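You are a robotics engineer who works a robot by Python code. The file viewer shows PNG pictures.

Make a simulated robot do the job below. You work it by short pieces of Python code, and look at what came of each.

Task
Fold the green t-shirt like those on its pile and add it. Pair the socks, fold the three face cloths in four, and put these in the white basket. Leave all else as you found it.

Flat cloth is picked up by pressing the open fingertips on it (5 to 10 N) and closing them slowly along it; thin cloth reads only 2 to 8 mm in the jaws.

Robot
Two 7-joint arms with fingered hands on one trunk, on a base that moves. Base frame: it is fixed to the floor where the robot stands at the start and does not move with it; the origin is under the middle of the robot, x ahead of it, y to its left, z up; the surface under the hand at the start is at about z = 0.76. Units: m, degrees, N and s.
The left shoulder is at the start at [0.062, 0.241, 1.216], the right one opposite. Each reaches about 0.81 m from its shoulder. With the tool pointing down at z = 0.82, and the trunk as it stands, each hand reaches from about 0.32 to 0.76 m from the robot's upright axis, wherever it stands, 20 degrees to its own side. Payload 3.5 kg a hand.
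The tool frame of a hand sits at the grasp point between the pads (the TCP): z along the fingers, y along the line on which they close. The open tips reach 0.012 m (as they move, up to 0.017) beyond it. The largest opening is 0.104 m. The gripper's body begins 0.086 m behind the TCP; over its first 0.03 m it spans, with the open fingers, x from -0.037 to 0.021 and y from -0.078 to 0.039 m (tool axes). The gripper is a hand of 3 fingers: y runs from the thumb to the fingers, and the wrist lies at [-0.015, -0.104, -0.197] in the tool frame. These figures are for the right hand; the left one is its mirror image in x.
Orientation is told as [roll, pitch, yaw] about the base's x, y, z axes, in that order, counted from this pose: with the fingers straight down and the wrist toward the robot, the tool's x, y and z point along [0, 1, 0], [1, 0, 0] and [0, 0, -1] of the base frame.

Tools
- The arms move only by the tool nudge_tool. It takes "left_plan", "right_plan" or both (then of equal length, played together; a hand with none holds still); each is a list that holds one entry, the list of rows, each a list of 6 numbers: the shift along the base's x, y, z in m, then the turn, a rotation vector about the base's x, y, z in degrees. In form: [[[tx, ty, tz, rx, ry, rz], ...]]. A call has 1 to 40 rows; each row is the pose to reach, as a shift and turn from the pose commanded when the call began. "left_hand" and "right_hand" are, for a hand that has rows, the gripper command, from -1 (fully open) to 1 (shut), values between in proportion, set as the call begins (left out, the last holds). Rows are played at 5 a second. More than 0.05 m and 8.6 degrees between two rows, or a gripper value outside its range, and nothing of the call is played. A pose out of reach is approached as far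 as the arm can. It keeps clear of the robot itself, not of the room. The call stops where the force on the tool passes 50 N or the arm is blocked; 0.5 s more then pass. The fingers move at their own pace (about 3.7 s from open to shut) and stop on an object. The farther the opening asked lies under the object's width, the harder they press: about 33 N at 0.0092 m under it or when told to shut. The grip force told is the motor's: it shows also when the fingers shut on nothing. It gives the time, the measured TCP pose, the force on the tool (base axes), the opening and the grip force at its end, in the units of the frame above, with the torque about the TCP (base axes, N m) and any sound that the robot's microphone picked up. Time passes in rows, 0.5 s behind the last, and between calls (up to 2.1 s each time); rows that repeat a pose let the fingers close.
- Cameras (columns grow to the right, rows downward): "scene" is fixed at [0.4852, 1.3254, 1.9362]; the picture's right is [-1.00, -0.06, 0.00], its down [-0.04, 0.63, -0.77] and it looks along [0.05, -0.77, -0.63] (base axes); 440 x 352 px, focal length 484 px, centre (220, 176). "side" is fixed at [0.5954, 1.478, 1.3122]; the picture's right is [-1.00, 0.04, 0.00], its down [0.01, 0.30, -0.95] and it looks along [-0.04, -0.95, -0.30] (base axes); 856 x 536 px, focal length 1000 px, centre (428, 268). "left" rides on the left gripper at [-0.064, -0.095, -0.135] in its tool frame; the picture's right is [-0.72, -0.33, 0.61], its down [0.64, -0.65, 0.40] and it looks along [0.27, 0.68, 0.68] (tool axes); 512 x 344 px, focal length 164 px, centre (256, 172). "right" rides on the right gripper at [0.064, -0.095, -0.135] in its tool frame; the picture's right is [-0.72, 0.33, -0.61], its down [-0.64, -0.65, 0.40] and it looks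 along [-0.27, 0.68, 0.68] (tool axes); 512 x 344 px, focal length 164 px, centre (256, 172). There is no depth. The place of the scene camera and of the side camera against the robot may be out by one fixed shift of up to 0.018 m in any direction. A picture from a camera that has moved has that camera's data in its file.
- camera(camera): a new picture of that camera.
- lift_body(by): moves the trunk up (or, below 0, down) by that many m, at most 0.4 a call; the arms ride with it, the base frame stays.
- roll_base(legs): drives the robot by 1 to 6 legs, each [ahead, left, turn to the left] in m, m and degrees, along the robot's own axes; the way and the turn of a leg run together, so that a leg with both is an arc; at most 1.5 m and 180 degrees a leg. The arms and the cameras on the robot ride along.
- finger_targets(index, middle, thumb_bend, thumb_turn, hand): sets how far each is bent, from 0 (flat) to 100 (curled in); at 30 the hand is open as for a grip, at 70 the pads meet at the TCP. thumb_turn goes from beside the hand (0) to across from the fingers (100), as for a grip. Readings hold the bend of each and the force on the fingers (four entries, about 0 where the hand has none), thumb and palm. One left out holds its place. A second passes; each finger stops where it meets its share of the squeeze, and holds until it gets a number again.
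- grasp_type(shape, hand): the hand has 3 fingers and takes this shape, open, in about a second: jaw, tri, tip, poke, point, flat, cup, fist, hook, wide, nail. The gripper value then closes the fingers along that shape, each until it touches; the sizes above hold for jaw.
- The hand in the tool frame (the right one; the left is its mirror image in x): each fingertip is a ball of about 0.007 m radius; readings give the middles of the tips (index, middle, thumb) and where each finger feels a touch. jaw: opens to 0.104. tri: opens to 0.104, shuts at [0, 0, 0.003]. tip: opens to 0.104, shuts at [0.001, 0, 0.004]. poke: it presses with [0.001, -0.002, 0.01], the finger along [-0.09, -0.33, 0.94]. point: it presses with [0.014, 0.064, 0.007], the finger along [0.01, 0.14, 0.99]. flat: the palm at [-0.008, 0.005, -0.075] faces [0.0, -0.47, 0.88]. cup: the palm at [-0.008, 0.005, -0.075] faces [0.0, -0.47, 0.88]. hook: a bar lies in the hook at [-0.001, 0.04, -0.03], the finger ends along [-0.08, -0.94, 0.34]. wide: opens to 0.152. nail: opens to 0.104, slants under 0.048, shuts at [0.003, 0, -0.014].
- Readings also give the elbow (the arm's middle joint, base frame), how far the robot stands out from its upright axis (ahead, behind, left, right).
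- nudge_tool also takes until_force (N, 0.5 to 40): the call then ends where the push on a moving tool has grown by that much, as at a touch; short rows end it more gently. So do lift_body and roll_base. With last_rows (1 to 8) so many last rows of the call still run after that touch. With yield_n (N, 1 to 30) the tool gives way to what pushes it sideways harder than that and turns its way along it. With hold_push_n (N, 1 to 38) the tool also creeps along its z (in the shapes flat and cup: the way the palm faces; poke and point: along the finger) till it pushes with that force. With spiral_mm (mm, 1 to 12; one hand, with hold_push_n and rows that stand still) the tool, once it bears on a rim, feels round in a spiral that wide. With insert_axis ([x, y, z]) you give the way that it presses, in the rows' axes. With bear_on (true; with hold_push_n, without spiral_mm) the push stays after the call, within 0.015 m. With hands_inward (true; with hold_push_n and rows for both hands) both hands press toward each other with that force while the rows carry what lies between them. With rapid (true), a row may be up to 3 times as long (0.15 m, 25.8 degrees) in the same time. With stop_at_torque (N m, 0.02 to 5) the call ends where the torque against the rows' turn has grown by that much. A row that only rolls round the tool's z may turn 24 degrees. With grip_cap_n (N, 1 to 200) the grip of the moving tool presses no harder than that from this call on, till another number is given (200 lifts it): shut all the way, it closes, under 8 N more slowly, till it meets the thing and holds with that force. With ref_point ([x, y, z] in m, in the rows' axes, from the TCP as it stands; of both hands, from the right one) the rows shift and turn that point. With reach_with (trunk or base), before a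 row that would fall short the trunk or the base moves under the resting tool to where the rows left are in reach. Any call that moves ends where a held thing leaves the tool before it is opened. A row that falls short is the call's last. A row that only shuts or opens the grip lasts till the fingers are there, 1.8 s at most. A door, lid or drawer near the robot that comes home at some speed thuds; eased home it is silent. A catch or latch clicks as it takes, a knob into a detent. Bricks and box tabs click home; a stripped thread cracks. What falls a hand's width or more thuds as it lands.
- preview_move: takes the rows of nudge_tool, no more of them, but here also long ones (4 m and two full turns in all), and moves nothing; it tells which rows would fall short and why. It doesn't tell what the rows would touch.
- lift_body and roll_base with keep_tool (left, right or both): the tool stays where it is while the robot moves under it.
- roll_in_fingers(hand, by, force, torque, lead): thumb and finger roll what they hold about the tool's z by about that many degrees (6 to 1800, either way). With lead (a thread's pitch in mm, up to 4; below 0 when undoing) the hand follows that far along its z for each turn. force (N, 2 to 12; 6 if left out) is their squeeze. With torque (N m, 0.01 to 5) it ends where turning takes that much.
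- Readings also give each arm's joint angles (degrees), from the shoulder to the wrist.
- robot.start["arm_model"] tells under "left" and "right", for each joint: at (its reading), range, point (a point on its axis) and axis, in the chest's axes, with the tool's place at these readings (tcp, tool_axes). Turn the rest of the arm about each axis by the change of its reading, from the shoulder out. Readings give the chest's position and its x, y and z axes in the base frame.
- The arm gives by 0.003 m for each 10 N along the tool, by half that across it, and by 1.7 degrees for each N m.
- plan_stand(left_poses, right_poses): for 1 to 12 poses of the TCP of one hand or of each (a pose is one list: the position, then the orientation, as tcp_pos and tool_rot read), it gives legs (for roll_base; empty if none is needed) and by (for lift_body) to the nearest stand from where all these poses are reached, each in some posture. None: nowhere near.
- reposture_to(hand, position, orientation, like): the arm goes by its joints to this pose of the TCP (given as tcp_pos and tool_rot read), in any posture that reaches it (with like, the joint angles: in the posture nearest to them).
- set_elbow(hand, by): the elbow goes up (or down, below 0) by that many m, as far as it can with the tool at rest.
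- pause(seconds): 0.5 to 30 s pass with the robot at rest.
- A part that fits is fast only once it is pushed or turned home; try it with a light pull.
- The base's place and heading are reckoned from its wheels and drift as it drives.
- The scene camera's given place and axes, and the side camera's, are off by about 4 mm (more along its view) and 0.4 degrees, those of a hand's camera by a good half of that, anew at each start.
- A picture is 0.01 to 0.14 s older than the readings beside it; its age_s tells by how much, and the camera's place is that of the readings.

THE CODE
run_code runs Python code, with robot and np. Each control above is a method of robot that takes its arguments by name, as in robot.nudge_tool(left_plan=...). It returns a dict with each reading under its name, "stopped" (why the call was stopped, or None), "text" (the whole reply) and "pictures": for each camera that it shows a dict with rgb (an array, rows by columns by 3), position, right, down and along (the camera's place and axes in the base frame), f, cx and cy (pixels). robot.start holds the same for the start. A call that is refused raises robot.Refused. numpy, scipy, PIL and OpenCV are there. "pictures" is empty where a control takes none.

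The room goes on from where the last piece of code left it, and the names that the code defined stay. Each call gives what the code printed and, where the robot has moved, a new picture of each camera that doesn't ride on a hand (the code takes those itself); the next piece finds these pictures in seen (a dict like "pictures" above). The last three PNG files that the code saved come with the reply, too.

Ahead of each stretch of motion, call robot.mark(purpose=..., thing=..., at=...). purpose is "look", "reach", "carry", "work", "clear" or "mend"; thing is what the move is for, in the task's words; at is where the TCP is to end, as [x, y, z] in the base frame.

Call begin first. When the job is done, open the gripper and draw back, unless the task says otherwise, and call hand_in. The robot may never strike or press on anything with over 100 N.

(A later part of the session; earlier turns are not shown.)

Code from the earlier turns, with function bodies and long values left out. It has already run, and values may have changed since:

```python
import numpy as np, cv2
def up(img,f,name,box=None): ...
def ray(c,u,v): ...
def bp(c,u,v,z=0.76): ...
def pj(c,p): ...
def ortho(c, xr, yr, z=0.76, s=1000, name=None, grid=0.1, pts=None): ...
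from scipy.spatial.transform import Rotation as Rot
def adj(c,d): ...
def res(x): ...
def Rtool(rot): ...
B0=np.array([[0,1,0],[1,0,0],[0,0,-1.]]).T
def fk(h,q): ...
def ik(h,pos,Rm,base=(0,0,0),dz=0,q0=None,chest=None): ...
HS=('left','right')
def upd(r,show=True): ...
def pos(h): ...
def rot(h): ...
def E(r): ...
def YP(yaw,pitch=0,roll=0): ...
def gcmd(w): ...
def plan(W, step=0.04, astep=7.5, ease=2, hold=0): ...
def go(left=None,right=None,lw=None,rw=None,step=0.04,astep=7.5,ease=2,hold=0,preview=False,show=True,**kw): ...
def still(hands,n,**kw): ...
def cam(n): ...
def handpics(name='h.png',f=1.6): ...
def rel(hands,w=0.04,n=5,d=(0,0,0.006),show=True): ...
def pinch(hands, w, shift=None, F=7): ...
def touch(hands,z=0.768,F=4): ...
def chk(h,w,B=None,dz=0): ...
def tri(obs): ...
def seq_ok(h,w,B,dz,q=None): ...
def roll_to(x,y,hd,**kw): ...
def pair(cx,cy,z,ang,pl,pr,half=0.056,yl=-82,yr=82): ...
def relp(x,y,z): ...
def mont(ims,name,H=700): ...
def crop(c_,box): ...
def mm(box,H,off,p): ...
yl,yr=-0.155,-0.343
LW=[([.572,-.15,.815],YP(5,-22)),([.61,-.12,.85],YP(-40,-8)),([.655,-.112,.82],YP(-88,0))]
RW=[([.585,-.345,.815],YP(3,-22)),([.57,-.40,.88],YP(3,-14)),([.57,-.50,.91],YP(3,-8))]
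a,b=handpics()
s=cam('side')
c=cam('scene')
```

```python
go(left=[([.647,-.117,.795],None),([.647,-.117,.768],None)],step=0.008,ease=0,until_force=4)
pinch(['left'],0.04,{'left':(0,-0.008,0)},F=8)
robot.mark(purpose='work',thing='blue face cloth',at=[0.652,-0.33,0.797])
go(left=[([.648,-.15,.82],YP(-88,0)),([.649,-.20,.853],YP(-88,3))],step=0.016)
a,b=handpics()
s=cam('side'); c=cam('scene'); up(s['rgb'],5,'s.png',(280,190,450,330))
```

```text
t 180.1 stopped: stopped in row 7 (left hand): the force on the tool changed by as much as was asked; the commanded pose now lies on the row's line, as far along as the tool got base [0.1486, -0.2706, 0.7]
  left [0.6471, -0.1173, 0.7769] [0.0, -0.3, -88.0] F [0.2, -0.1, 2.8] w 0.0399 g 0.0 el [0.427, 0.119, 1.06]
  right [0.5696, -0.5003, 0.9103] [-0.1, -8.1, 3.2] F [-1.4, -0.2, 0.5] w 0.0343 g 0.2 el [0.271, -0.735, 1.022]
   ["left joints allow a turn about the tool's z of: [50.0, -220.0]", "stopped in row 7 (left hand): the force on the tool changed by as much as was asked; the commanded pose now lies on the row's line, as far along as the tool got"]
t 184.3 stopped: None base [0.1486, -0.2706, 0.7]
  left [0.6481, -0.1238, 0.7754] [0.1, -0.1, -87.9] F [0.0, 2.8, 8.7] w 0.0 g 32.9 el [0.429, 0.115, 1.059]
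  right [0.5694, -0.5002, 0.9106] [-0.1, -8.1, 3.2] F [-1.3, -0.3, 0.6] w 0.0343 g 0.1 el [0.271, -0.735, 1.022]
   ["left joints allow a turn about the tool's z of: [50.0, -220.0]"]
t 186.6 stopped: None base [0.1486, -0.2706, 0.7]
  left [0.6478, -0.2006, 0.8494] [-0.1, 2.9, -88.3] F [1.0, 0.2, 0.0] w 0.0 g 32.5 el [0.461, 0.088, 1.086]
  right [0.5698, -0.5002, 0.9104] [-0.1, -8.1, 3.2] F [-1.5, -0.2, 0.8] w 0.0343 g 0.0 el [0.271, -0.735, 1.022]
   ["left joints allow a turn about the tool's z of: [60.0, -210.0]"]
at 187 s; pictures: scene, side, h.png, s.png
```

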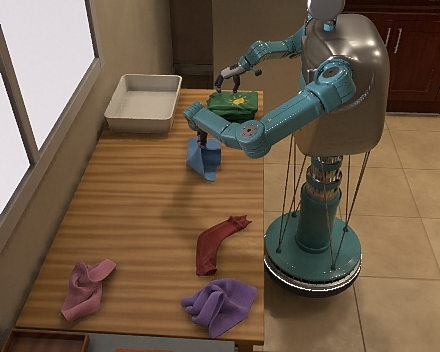

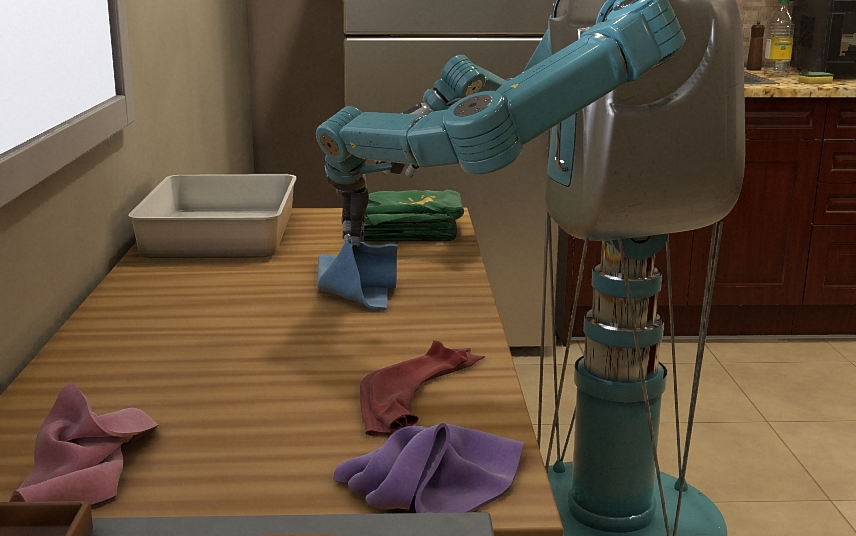

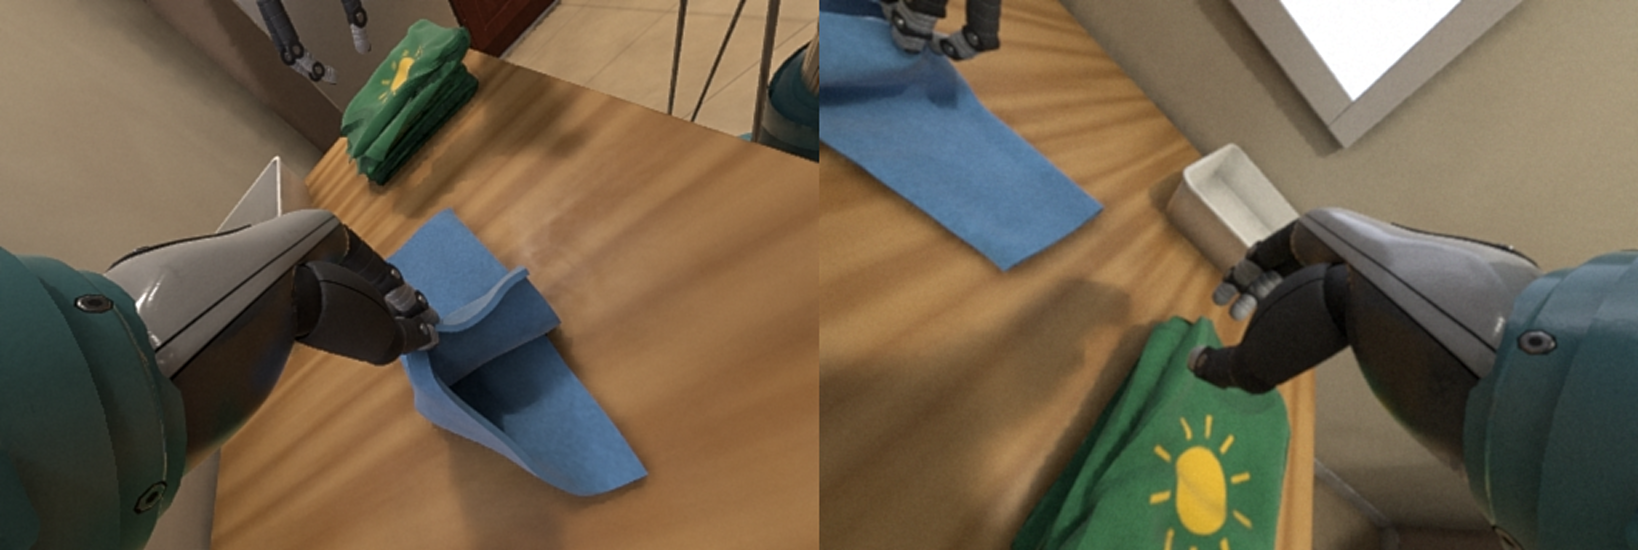

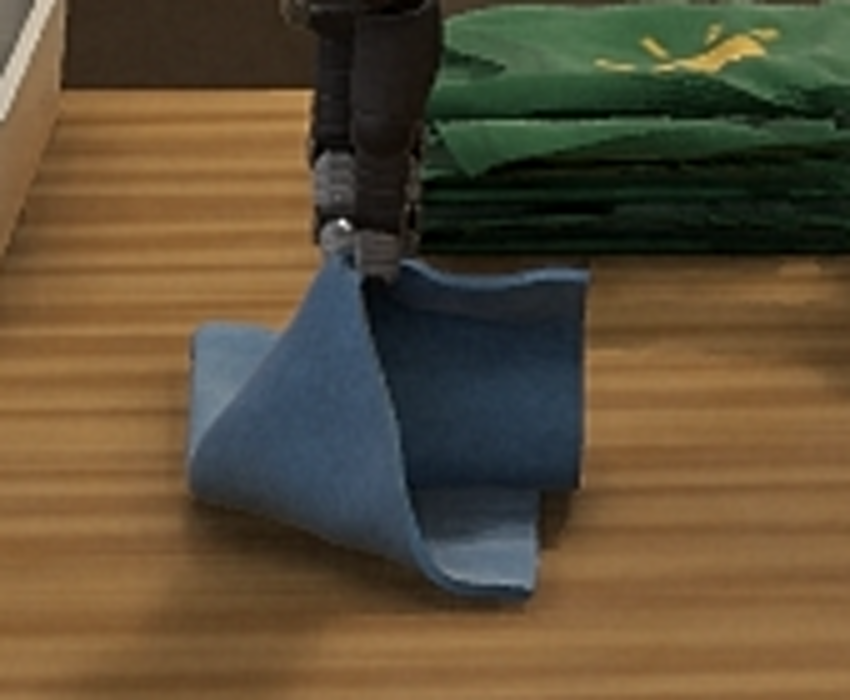

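```python
robot.mark(purpose='mend',thing='blue face cloth',at=[0.648,-0.137,0.777])
go(left=[([.650,-.15,.822],YP(-88,0)),([.652,-.112,.792],YP(-88,-10)),([.653,-.103,.786],YP(-88,-12))],step=0.016)
rel(['left'],0.03,3,d=(0,0,0.008))
go(left=[([.650,-.115,.812],YP(-88,-4)),([.648,-.135,.805],YP(-88,0))],lw=0.05,step=0.012)
a,b=handpics()
s=cam('side'); c=cam('scene'); up(s['rgb'],5,'s.png',(280,190,450,330))
ortho(a,(0.55,0.78),(-0.42,-0.05),z=0.77,s=2500,name='o1.png',grid=0.05,pts=[pos('left')])
```

```text
t 189.2 stopped: None base [0.1486, -0.2706, 0.7]
  left [0.6536, -0.1031, 0.7858] [0.2, -11.9, -88.0] F [-0.3, -0.8, 0.2] w 0.0 g 32.8 el [0.412, 0.125, 1.046]
  right [0.5697, -0.5003, 0.9103] [-0.1, -8.1, 3.2] F [-1.7, -0.3, 0.7] w 0.0343 g 0.0 el [0.271, -0.735, 1.022]
   ["left joints allow a turn about the tool's z of: [50.0, -30.0]"]
t 190.2 stopped: None base [0.1486, -0.2706, 0.7]
  left [0.6537, -0.1032, 0.794] [0.2, -11.7, -88.0] F [-0.3, -0.2, 0.0] w 0.0311 g 0.1 el [0.411, 0.129, 1.05]
  right [0.5698, -0.5002, 0.9103] [-0.1, -8.1, 3.2] F [-1.9, -0.5, 0.9] w 0.0343 g 0.0 el [0.271, -0.735, 1.022]
   ["left joints allow a turn about the tool's z of: [50.0, -30.0]"]
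t 191.7 stopped: None base [0.1486, -0.2706, 0.7]
  left [0.6474, -0.1347, 0.8052] [-0.1, -0.2, -88.0] F [0.1, -0.1, 0.6] w 0.0479 g 0.1 el [0.433, 0.121, 1.071]
  right [0.5697, -0.5001, 0.9103] [-0.1, -8.1, 3.2] F [-1.6, -0.7, 0.3] w 0.0343 g 0.1 el [0.271, -0.735, 1.022]
   ["left joints allow a turn about the tool's z of: [60.0, -160.0]"]
at 192 s; pictures: scene, side, h.png, s.png, o1.png
```

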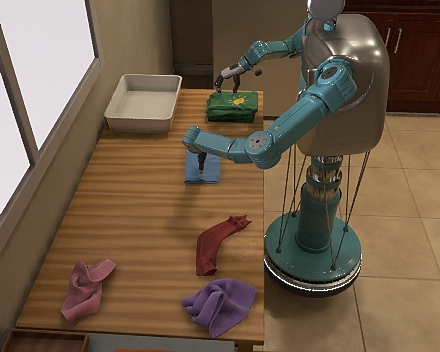

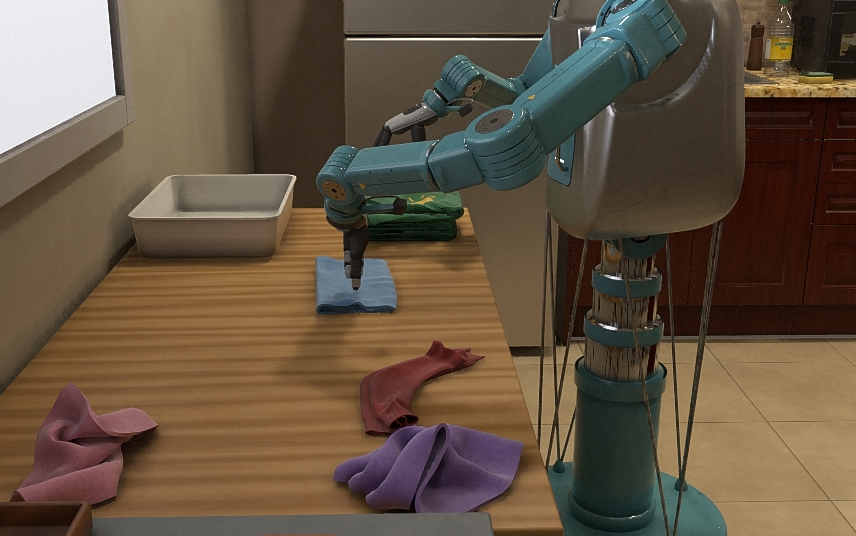

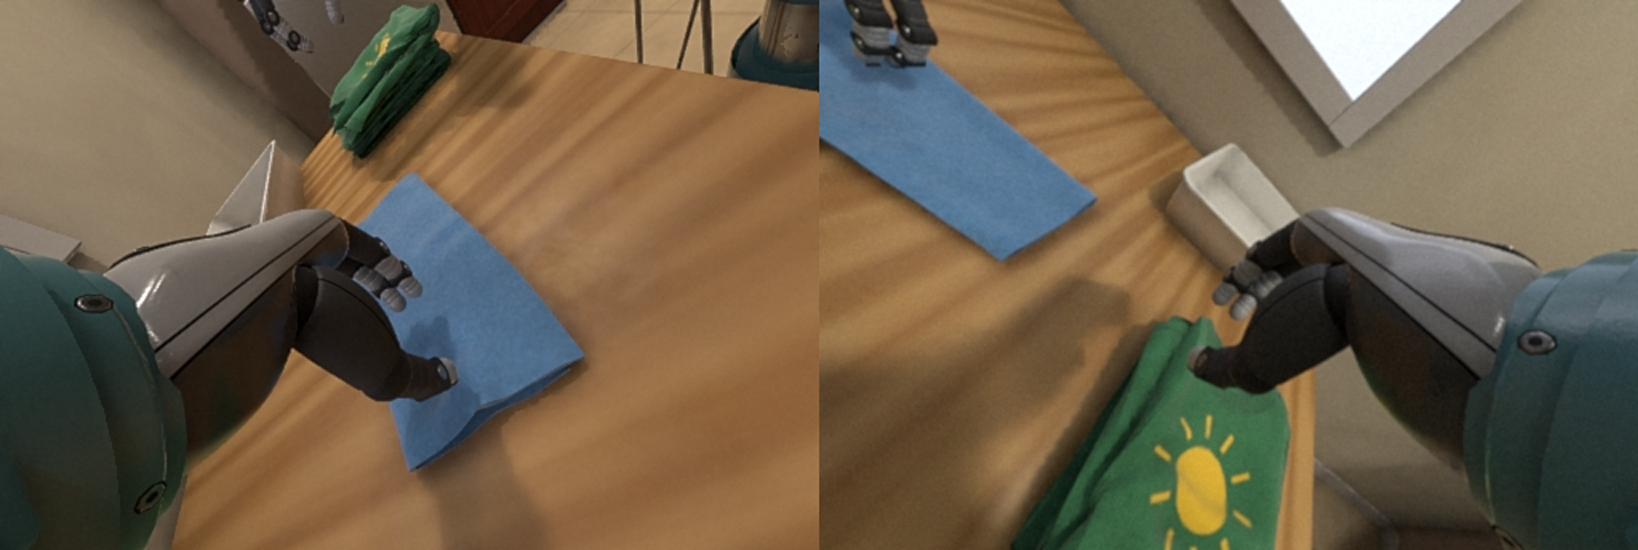

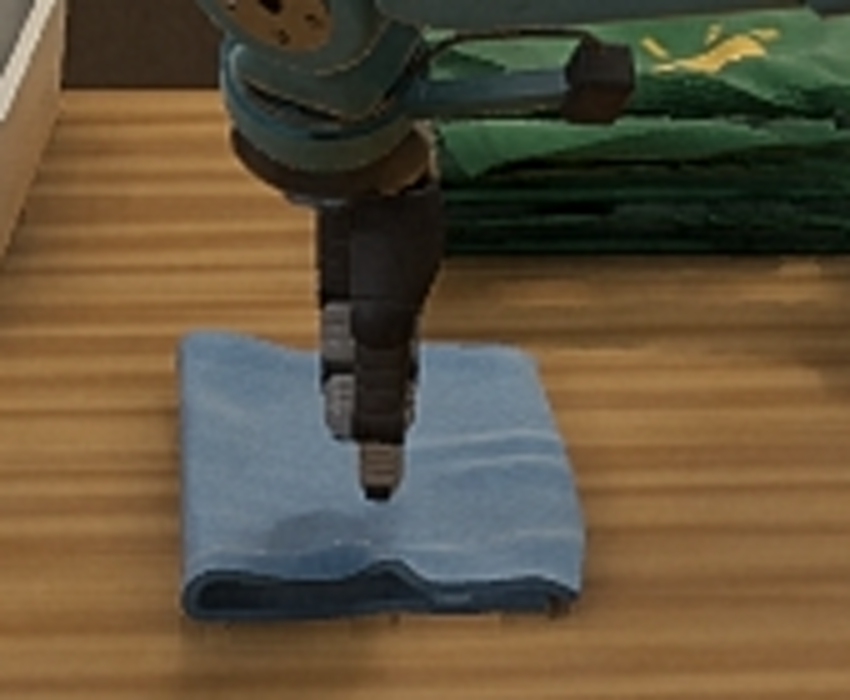

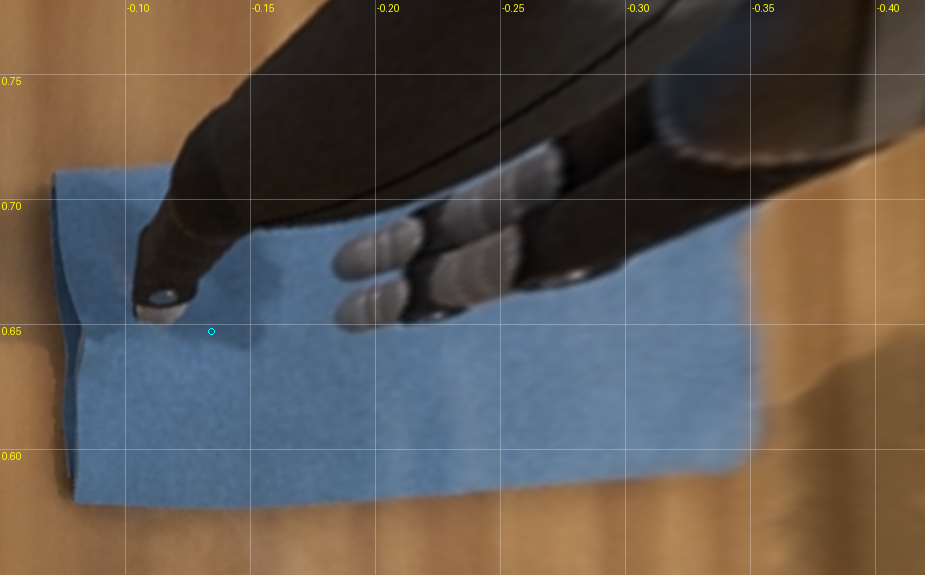

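```python
go(left=[([.642,-.116,.79],None),([.642,-.116,.768],None)],step=0.007,ease=0,until_force=5,left_hand=gcmd(0.052))
still(['left'],2,hold_push_n=10)
pinch(['left'],0.052,{'left':(0,-0.008,0)},F=10)
s=cam('side'); i1=crop(s,(290,230,430,330)); a=cam('left'); i2=crop(a,(190,120,400,320))
robot.mark(purpose='work',thing='blue face cloth',at=[0.652,-0.30,0.797])
go(left=[([.643,-.14,.815],YP(-88,0)),([.645,-.17,.84],YP(-88,3))],step=0.016)
a=cam('left'); s=cam('side'); mont([i1,i2],'m0.png',600); mont([crop(s,(290,220,430,330)),crop(a,(190,120,400,320))],'m.png',600)
```

```text
t 194.2 stopped: stopped in row 7 (left hand): the force on the tool changed by as much as was asked; the commanded pose now lies on the row's line, as far along as the tool got base [0.1486, -0.2706, 0.7]
  left [0.6424, -0.1163, 0.7776] [0.0, -0.3, -88.0] F [0.2, 0.1, 1.9] w 0.0514 g 0.1 el [0.423, 0.123, 1.059]
  right [0.5695, -0.5003, 0.9104] [-0.1, -8.1, 3.2] F [-1.3, -0.1, 1.0] w 0.0343 g 0.0 el [0.271, -0.735, 1.022]
   ["left joints allow a turn about the tool's z of: [60.0, -230.0]", "stopped in row 7 (left hand): the force on the tool changed by as much as was asked; the commanded pose now lies on the row's line, as far along as the tool got"]
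t 194.9 stopped: None base [0.1486, -0.2706, 0.7]
  left [0.6428, -0.1164, 0.7761] [0.1, -0.5, -88.1] F [-0.2, 0.7, 7.7] w 0.0518 g 0.1 el [0.423, 0.122, 1.058]
  right [0.5694, -0.5002, 0.9105] [-0.1, -8.1, 3.2] F [-1.3, -0.1, 1.0] w 0.0343 g 0.0 el [0.271, -0.735, 1.022]
   ["left joints allow a turn about the tool's z of: [60.0, -230.0]"]
t 199.9 stopped: None base [0.1486, -0.2706, 0.7]
  left [0.6431, -0.1242, 0.7772] [0.0, -0.3, -88.0] F [-0.1, 1.9, 8.9] w 0.0018 g 33.0 el [0.425, 0.118, 1.058]
  right [0.5693, -0.5002, 0.9106] [-0.1, -8.2, 3.2] F [-1.4, 0.0, 1.0] w 0.0343 g 0.1 el [0.271, -0.735, 1.022]
   ["left joints allow a turn about the tool's z of: [60.0, -220.0]"]
t 201.8 stopped: None base [0.1486, -0.2706, 0.7]
  left [0.6437, -0.1702, 0.8359] [0.0, 2.9, -88.0] F [0.0, 0.0, 0.0] w 0.001 g 32.8 el [0.447, 0.107, 1.08]
  right [0.5698, -0.5002, 0.9104] [-0.1, -8.1, 3.2] F [-1.4, -0.2, 1.2] w 0.0343 g 0.0 el [0.271, -0.735, 1.022]
   ["left joints allow a turn about the tool's z of: [70.0, -140.0]"]
at 202 s; pictures: scene, side, m0.png, m.png
```

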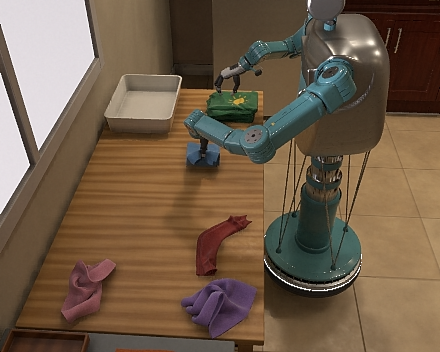

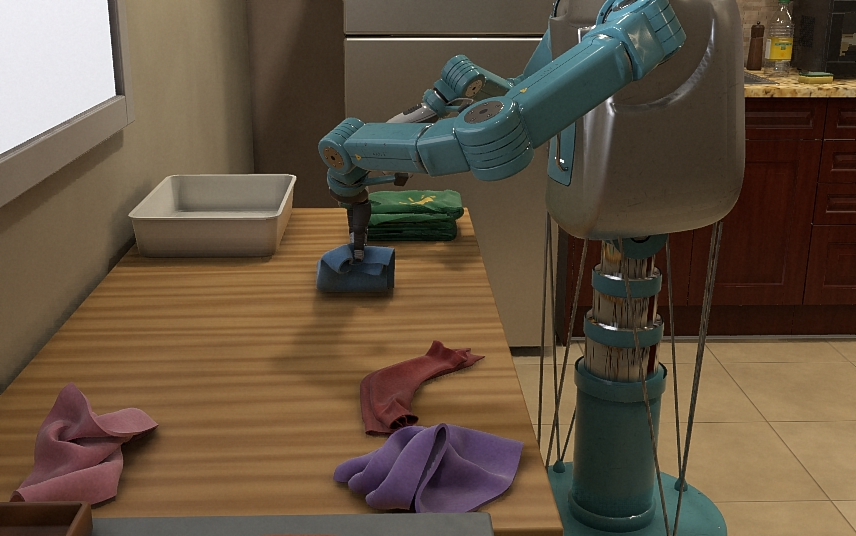

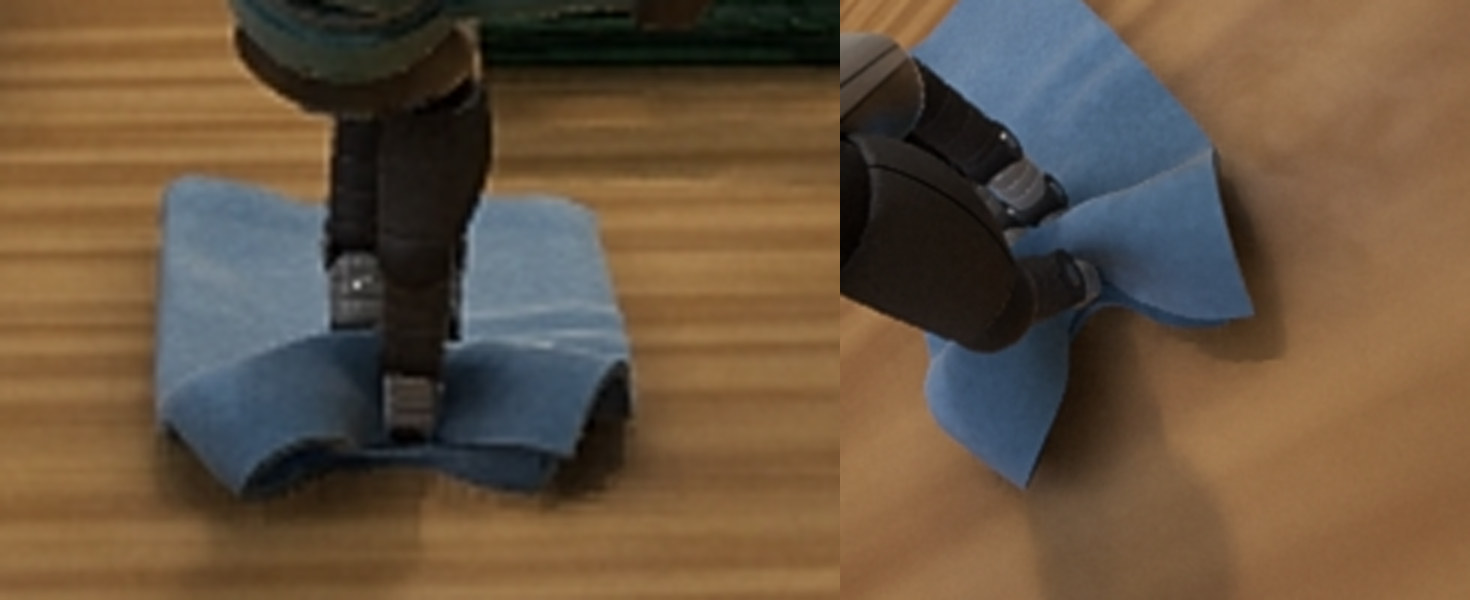

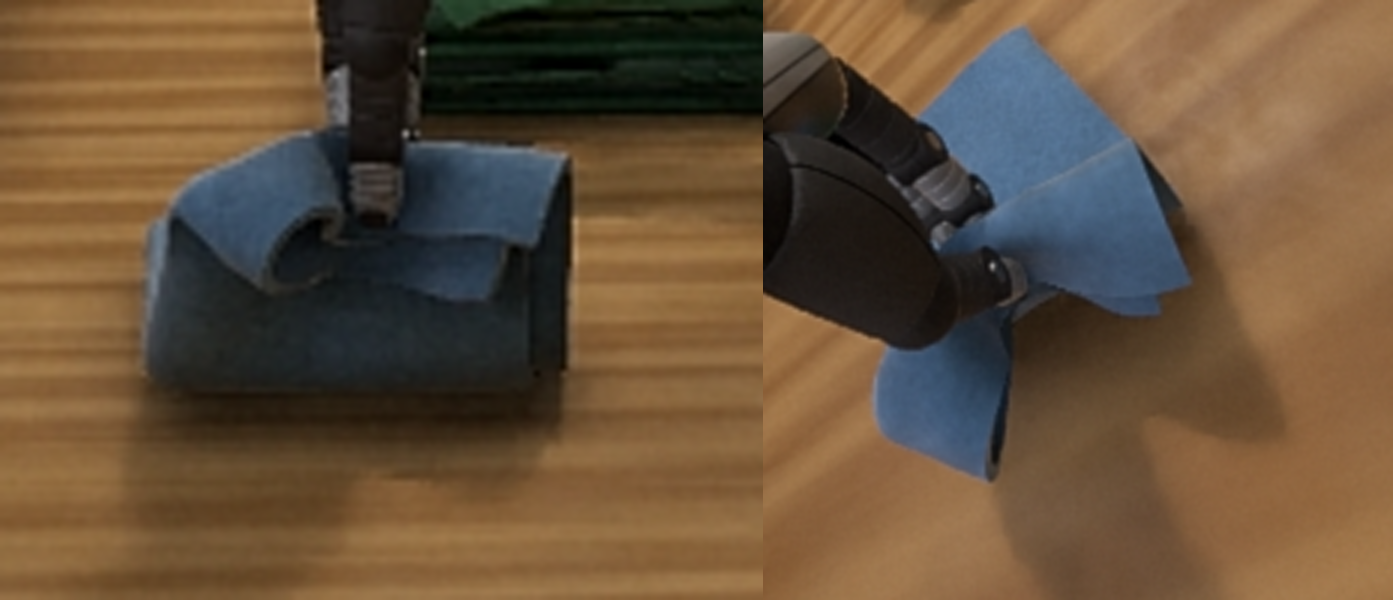

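```python
b=cam('right'); ortho(b,(0.55,0.78),(-0.42,-0.05),z=0.772,s=2500,name='o2.png',grid=0.05,pts=[pos('left')])
LW=[([.647,-.21,.836],YP(-88,10)),([.651,-.248,.815],YP(-88,20)),([.652,-.260,.802],YP(-88,25))]
go(left=LW,step=0.016,preview=True)
go(left=LW,step=0.016)
a=cam('left'); s=cam('side'); b=cam('right'); mont([crop(s,(290,200,430,320)),crop(a,(190,120,400,320)),crop(b,(0,20,220,220))],'m.png',600)
ortho(a,(0.55,0.78),(-0.42,-0.05),z=0.778,s=2500,name='o1.png',grid=0.05,pts=[pos('left')])
```

```text
8 rows every row is in reach
left fingertips at the last pose, as now bent (base frame): [[0.646, -0.264, 0.795], [0.66, -0.263, 0.797], [0.65, -0.248, 0.804]]
t 203.7 stopped: None base [0.1486, -0.2707, 0.7]
  left [0.6524, -0.26, 0.8023] [0.0, 25.1, -87.7] F [0.5, 0.0, 0.1] w 0.0007 g 33.0 el [0.489, -0.043, 1.093]
  right [0.5698, -0.5005, 0.9103] [-0.1, -8.1, 3.2] F [-1.4, -0.3, 1.2] w 0.0343 g 0.1 el [0.271, -0.735, 1.022]
   ["left joints allow a turn about the tool's z of: [20.0, -120.0]"]
at 204 s; pictures: scene, side, o2.png, m.png, o1.png
```

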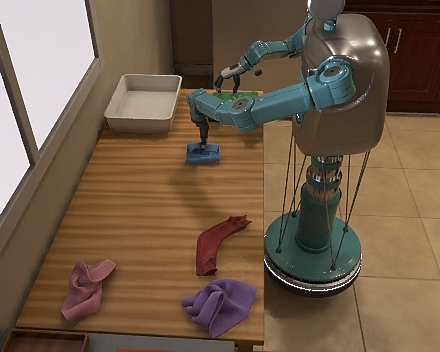

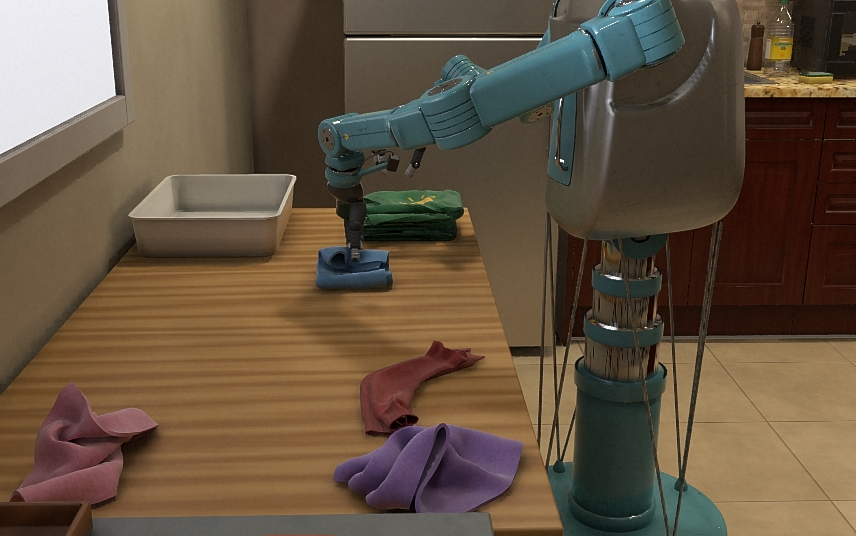

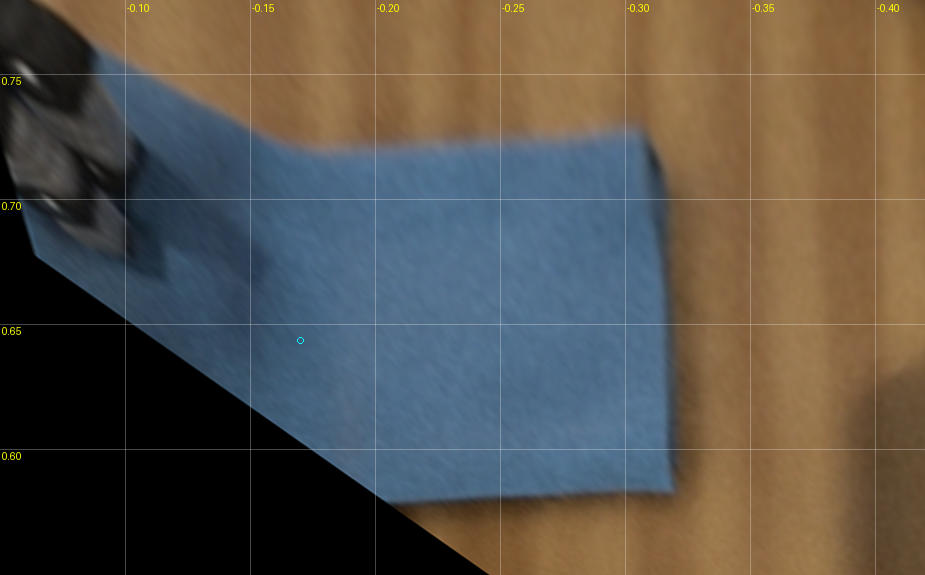

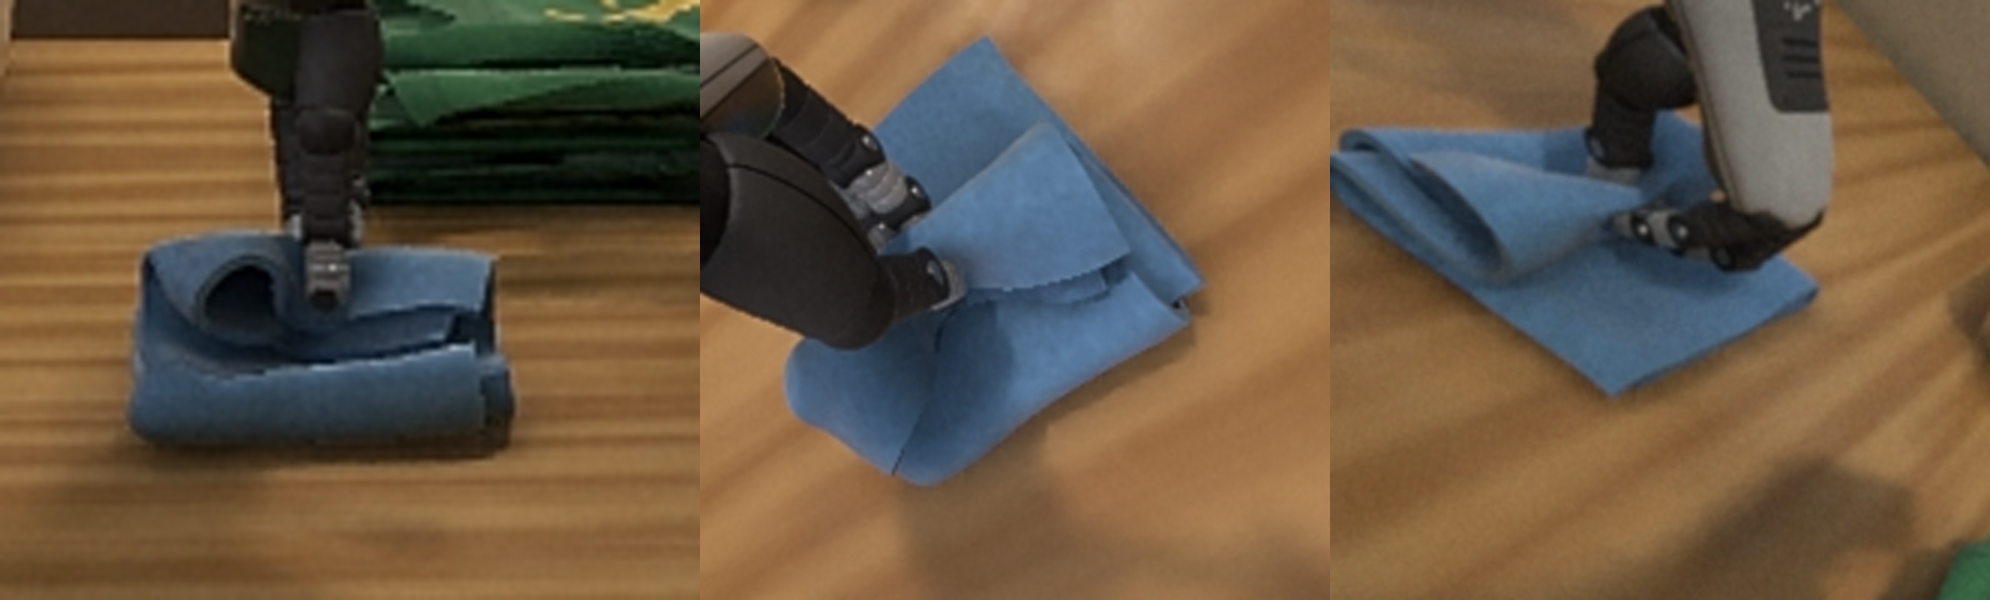

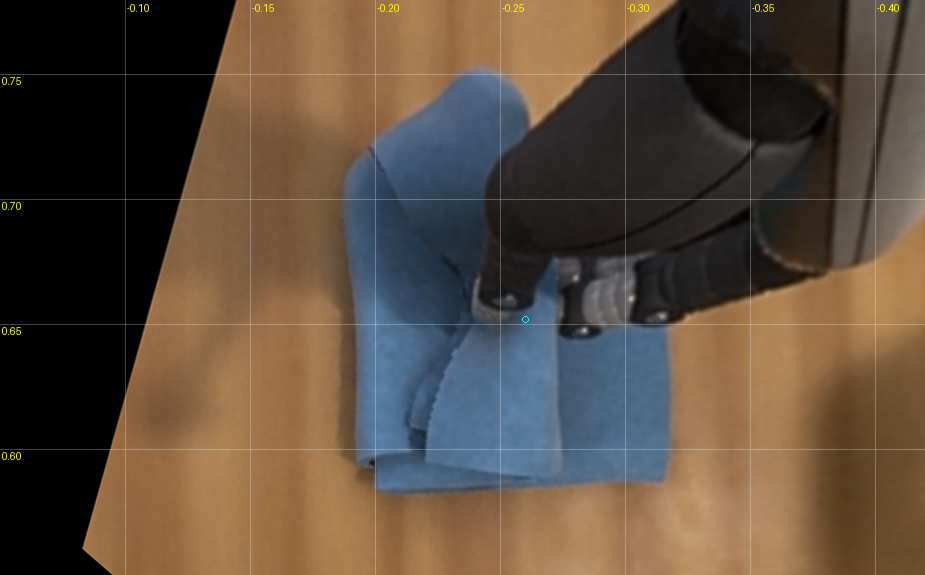

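```python
robot.mark(purpose='clear',thing='blue face cloth',at=[0.652,-0.28,0.825])
go(left=[([.652,-.275,.812],YP(-88,15)),([.652,-.28,.828],YP(-88,8))],lw=0.045,step=0.006,astep=3,ease=0)
a=cam('left'); s=cam('side'); b=cam('right'); mont([crop(s,(290,200,430,320)),crop(a,(190,120,400,320)),crop(b,(0,20,220,220))],'m.png',600)
ortho(a,(0.55,0.78),(-0.42,-0.05),z=0.778,s=2500,name='o1.png',grid=0.05,pts=[pos('left')])
```

```text
t 205.6 stopped: None base [0.1486, -0.2706, 0.7]
  left [0.6527, -0.28, 0.8277] [0.3, 8.0, -88.1] F [0.8, 0.0, 0.1] w 0.0451 g 0.1 el [0.481, 0.004, 1.081]
  right [0.5697, -0.5004, 0.9103] [-0.1, -8.1, 3.2] F [-1.5, -0.5, 1.3] w 0.0343 g 0.1 el [0.271, -0.735, 1.022]
   ["left joints allow a turn about the tool's z of: [30.0, -150.0]"]
at 206 s; pictures: scene, side, m.png, o1.png
```

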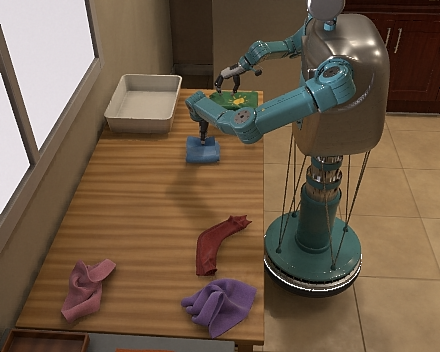

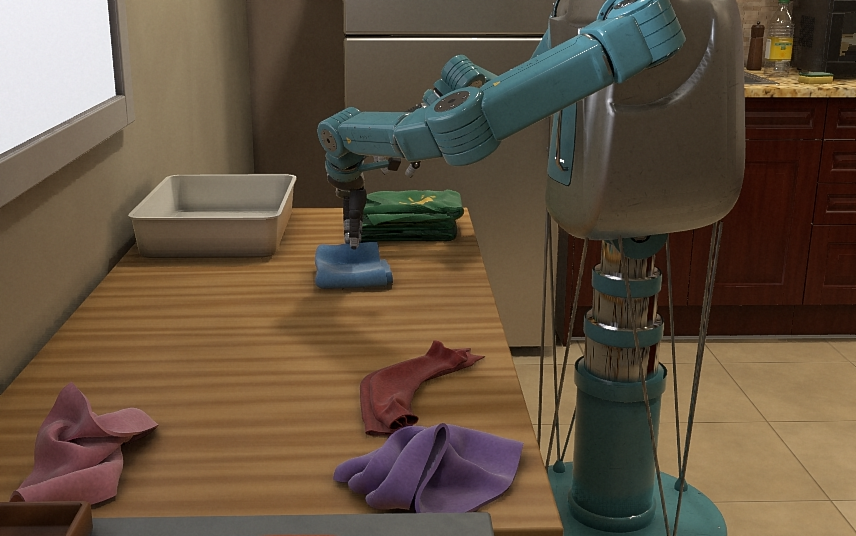

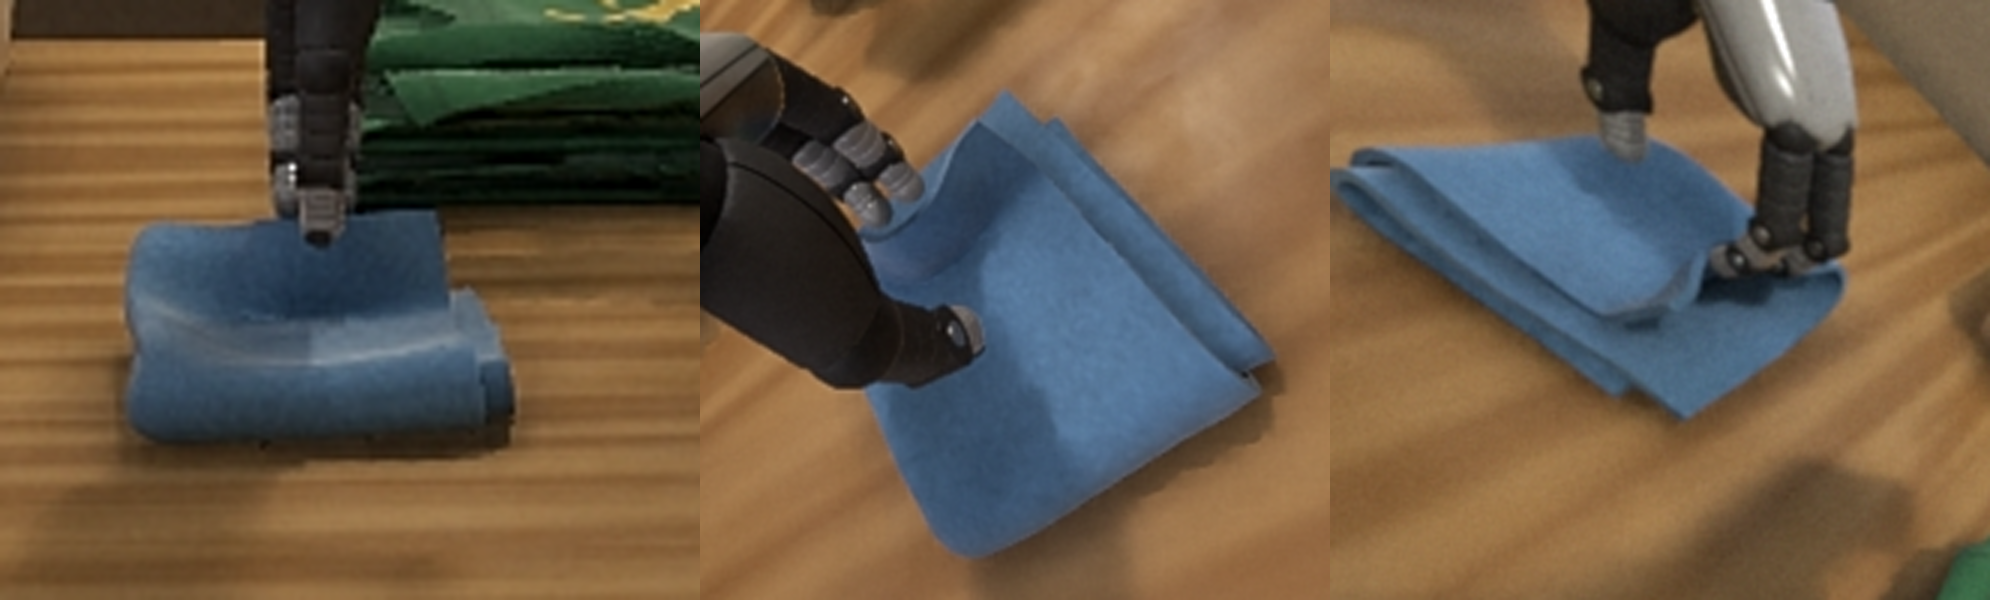

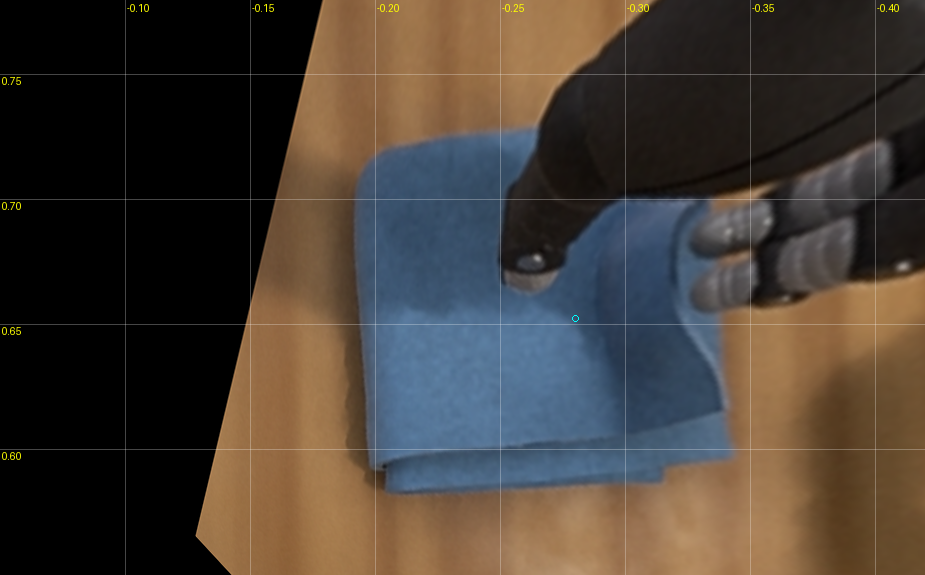

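```python
go(left=[([.652,-.305,.845],YP(-88,5)),([.655,-.25,.90],YP(-85,0)),([.68,-.08,.94],YP(-80,0))],step=0.035)
s=cam('side'); c=cam('scene'); a=cam('left'); b=cam('right')
mont([crop(s,(290,210,430,320)),crop(c,(170,125,240,180)),crop(a,(190,20,400,220))],'m.png',500)
kc,ks=(52,252,125,330),(0,372,170,512)
for n,p1,p2 in [('P1',(208,52),(810,40)),('e1',(245,110),(882,130)),('low',(310,217),(1010,248)),('stripL',(460,90),(1157,211)),('stripR',(400,50),(1060,145)),('c3',(335,418),(990,492)),('f',(67,425),(590,470))]:
    print(n,tri([(c,mm(kc,560,0,p1)),(s,mm(ks,560,524,p2))]))
```

```text
t 208.0 stopped: None base [0.1486, -0.2706, 0.7]
  left [0.6795, -0.0798, 0.9396] [-0.4, -0.1, -80.3] F [0.7, -0.5, 0.7] w 0.0451 g 0.0 el [0.432, 0.159, 1.125]
  right [0.5697, -0.5003, 0.9103] [-0.1, -8.1, 3.2] F [-1.2, -0.4, 0.6] w 0.0343 g 0.1 el [0.27, -0.735, 1.022]
   ["left joints allow a turn about the tool's z of: [110.0, -210.0]"]
P1 (array([0.9575, 0.3965, 0.8544]), [np.float64(0.2), np.float64(0.5)])
e1 (array([0.9402, 0.4064, 0.8308]), [np.float64(1.0), np.float64(2.5)])
low (array([0.901 , 0.4454, 0.8129]), [np.float64(2.7), np.float64(7.0)])
stripL (array([0.877 , 0.3423, 0.7722]), [np.float64(0.2), np.float64(0.5)])
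stripR (array([0.9032, 0.3391, 0.7931]), [np.float64(0.9), np.float64(2.3)])
c3 (array([0.8866, 0.5129, 0.7741]), [np.float64(0.4), np.float64(1.1)])
f (array([0.981 , 0.5374, 0.7971]), [np.float64(0.8), np.float64(2.3)])
at 208 s; pictures: scene, side, m.png
```

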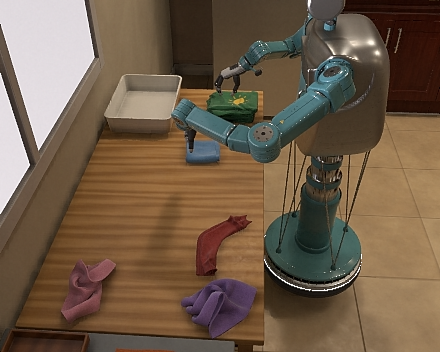

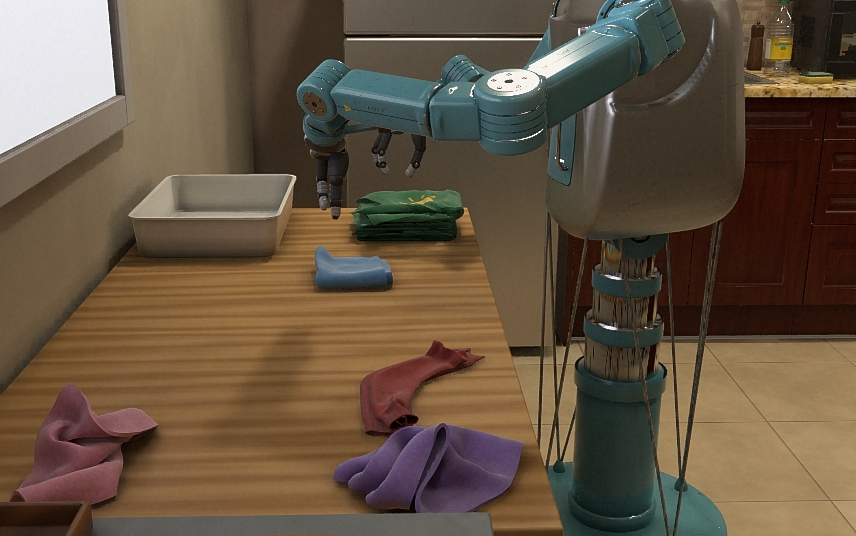

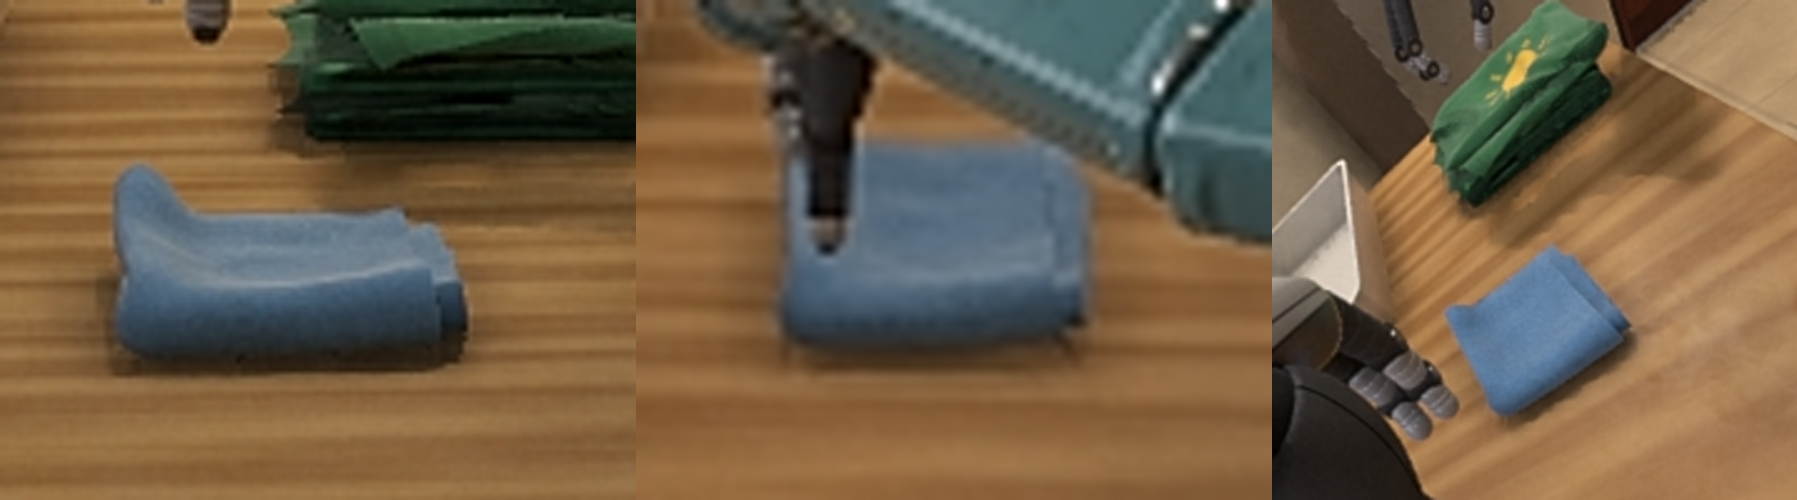

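```python
robot.mark(purpose='reach',thing='pink face cloth',at=[0.958,0.399,0.832])
roll_to(0.212,0.24,-15)
RT=Rot.from_euler('y',-40,degrees=True)*YP(-90)
print(RT.as_euler('xyz',degrees=True),(RT.as_matrix()@B0).round(2))
zt=(RT.as_matrix()@B0)[:,2]; T=np.array([.958,.399,.832])
LW=[(T-zt*0.10+[0,-0.01,0.01],RT),(T-zt*0.055,RT)]
go(left=LW+[(T,RT)],preview=True)
go(left=LW,lw=0.04)
a=cam('left'); s=cam('side'); c=cam('scene'); up(a['rgb'],5,'l.png',(170,80,400,300)); mont([crop(s,(0,280,240,520)),crop(c,(40,210,160,330))],'m.png',700)
```

```text
t 210.9 stopped: None base [0.2097, 0.2478, -14.5]
  left [0.7694, 0.2928, 0.9397] [-0.4, -0.1, -95.1] F [0.5, -0.7, 0.0] w 0.0451 g 0.1 el [0.591, 0.586, 1.126]
  right [0.5564, -0.0856, 0.9106] [-0.2, -8.1, -11.5] F [-1.0, -0.1, 0.7] w 0.0343 g 0.1 el [0.207, -0.237, 1.022]
[ 40.   0. -90.] [[ 0.77  0.    0.64]
 [ 0.   -1.   -0.  ]
 [ 0.64  0.   -0.77]]
11 rows every row is in reach
left fingertips at the last pose, as now bent (base frame): [[0.956, 0.368, 0.825], [0.969, 0.368, 0.836], [0.96, 0.428, 0.83]]
t 213.0 stopped: None base [0.2123, 0.2432, -14.4]
  left [0.9222, 0.3975, 0.8739] [40.0, -0.1, -90.2] F [1.6, 0.0, 0.2] w 0.0392 g 0.0 el [0.556, 0.615, 1.086]
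  right [0.5563, -0.087, 0.9104] [-0.1, -8.1, -11.5] F [-1.0, -0.2, 0.7] w 0.0343 g 0.0 el [0.207, -0.238, 1.022]
   ["left joints allow a turn about the tool's z of: [180.0, -20.0]"]
at 213 s; pictures: scene, side, l.png, m.png
```

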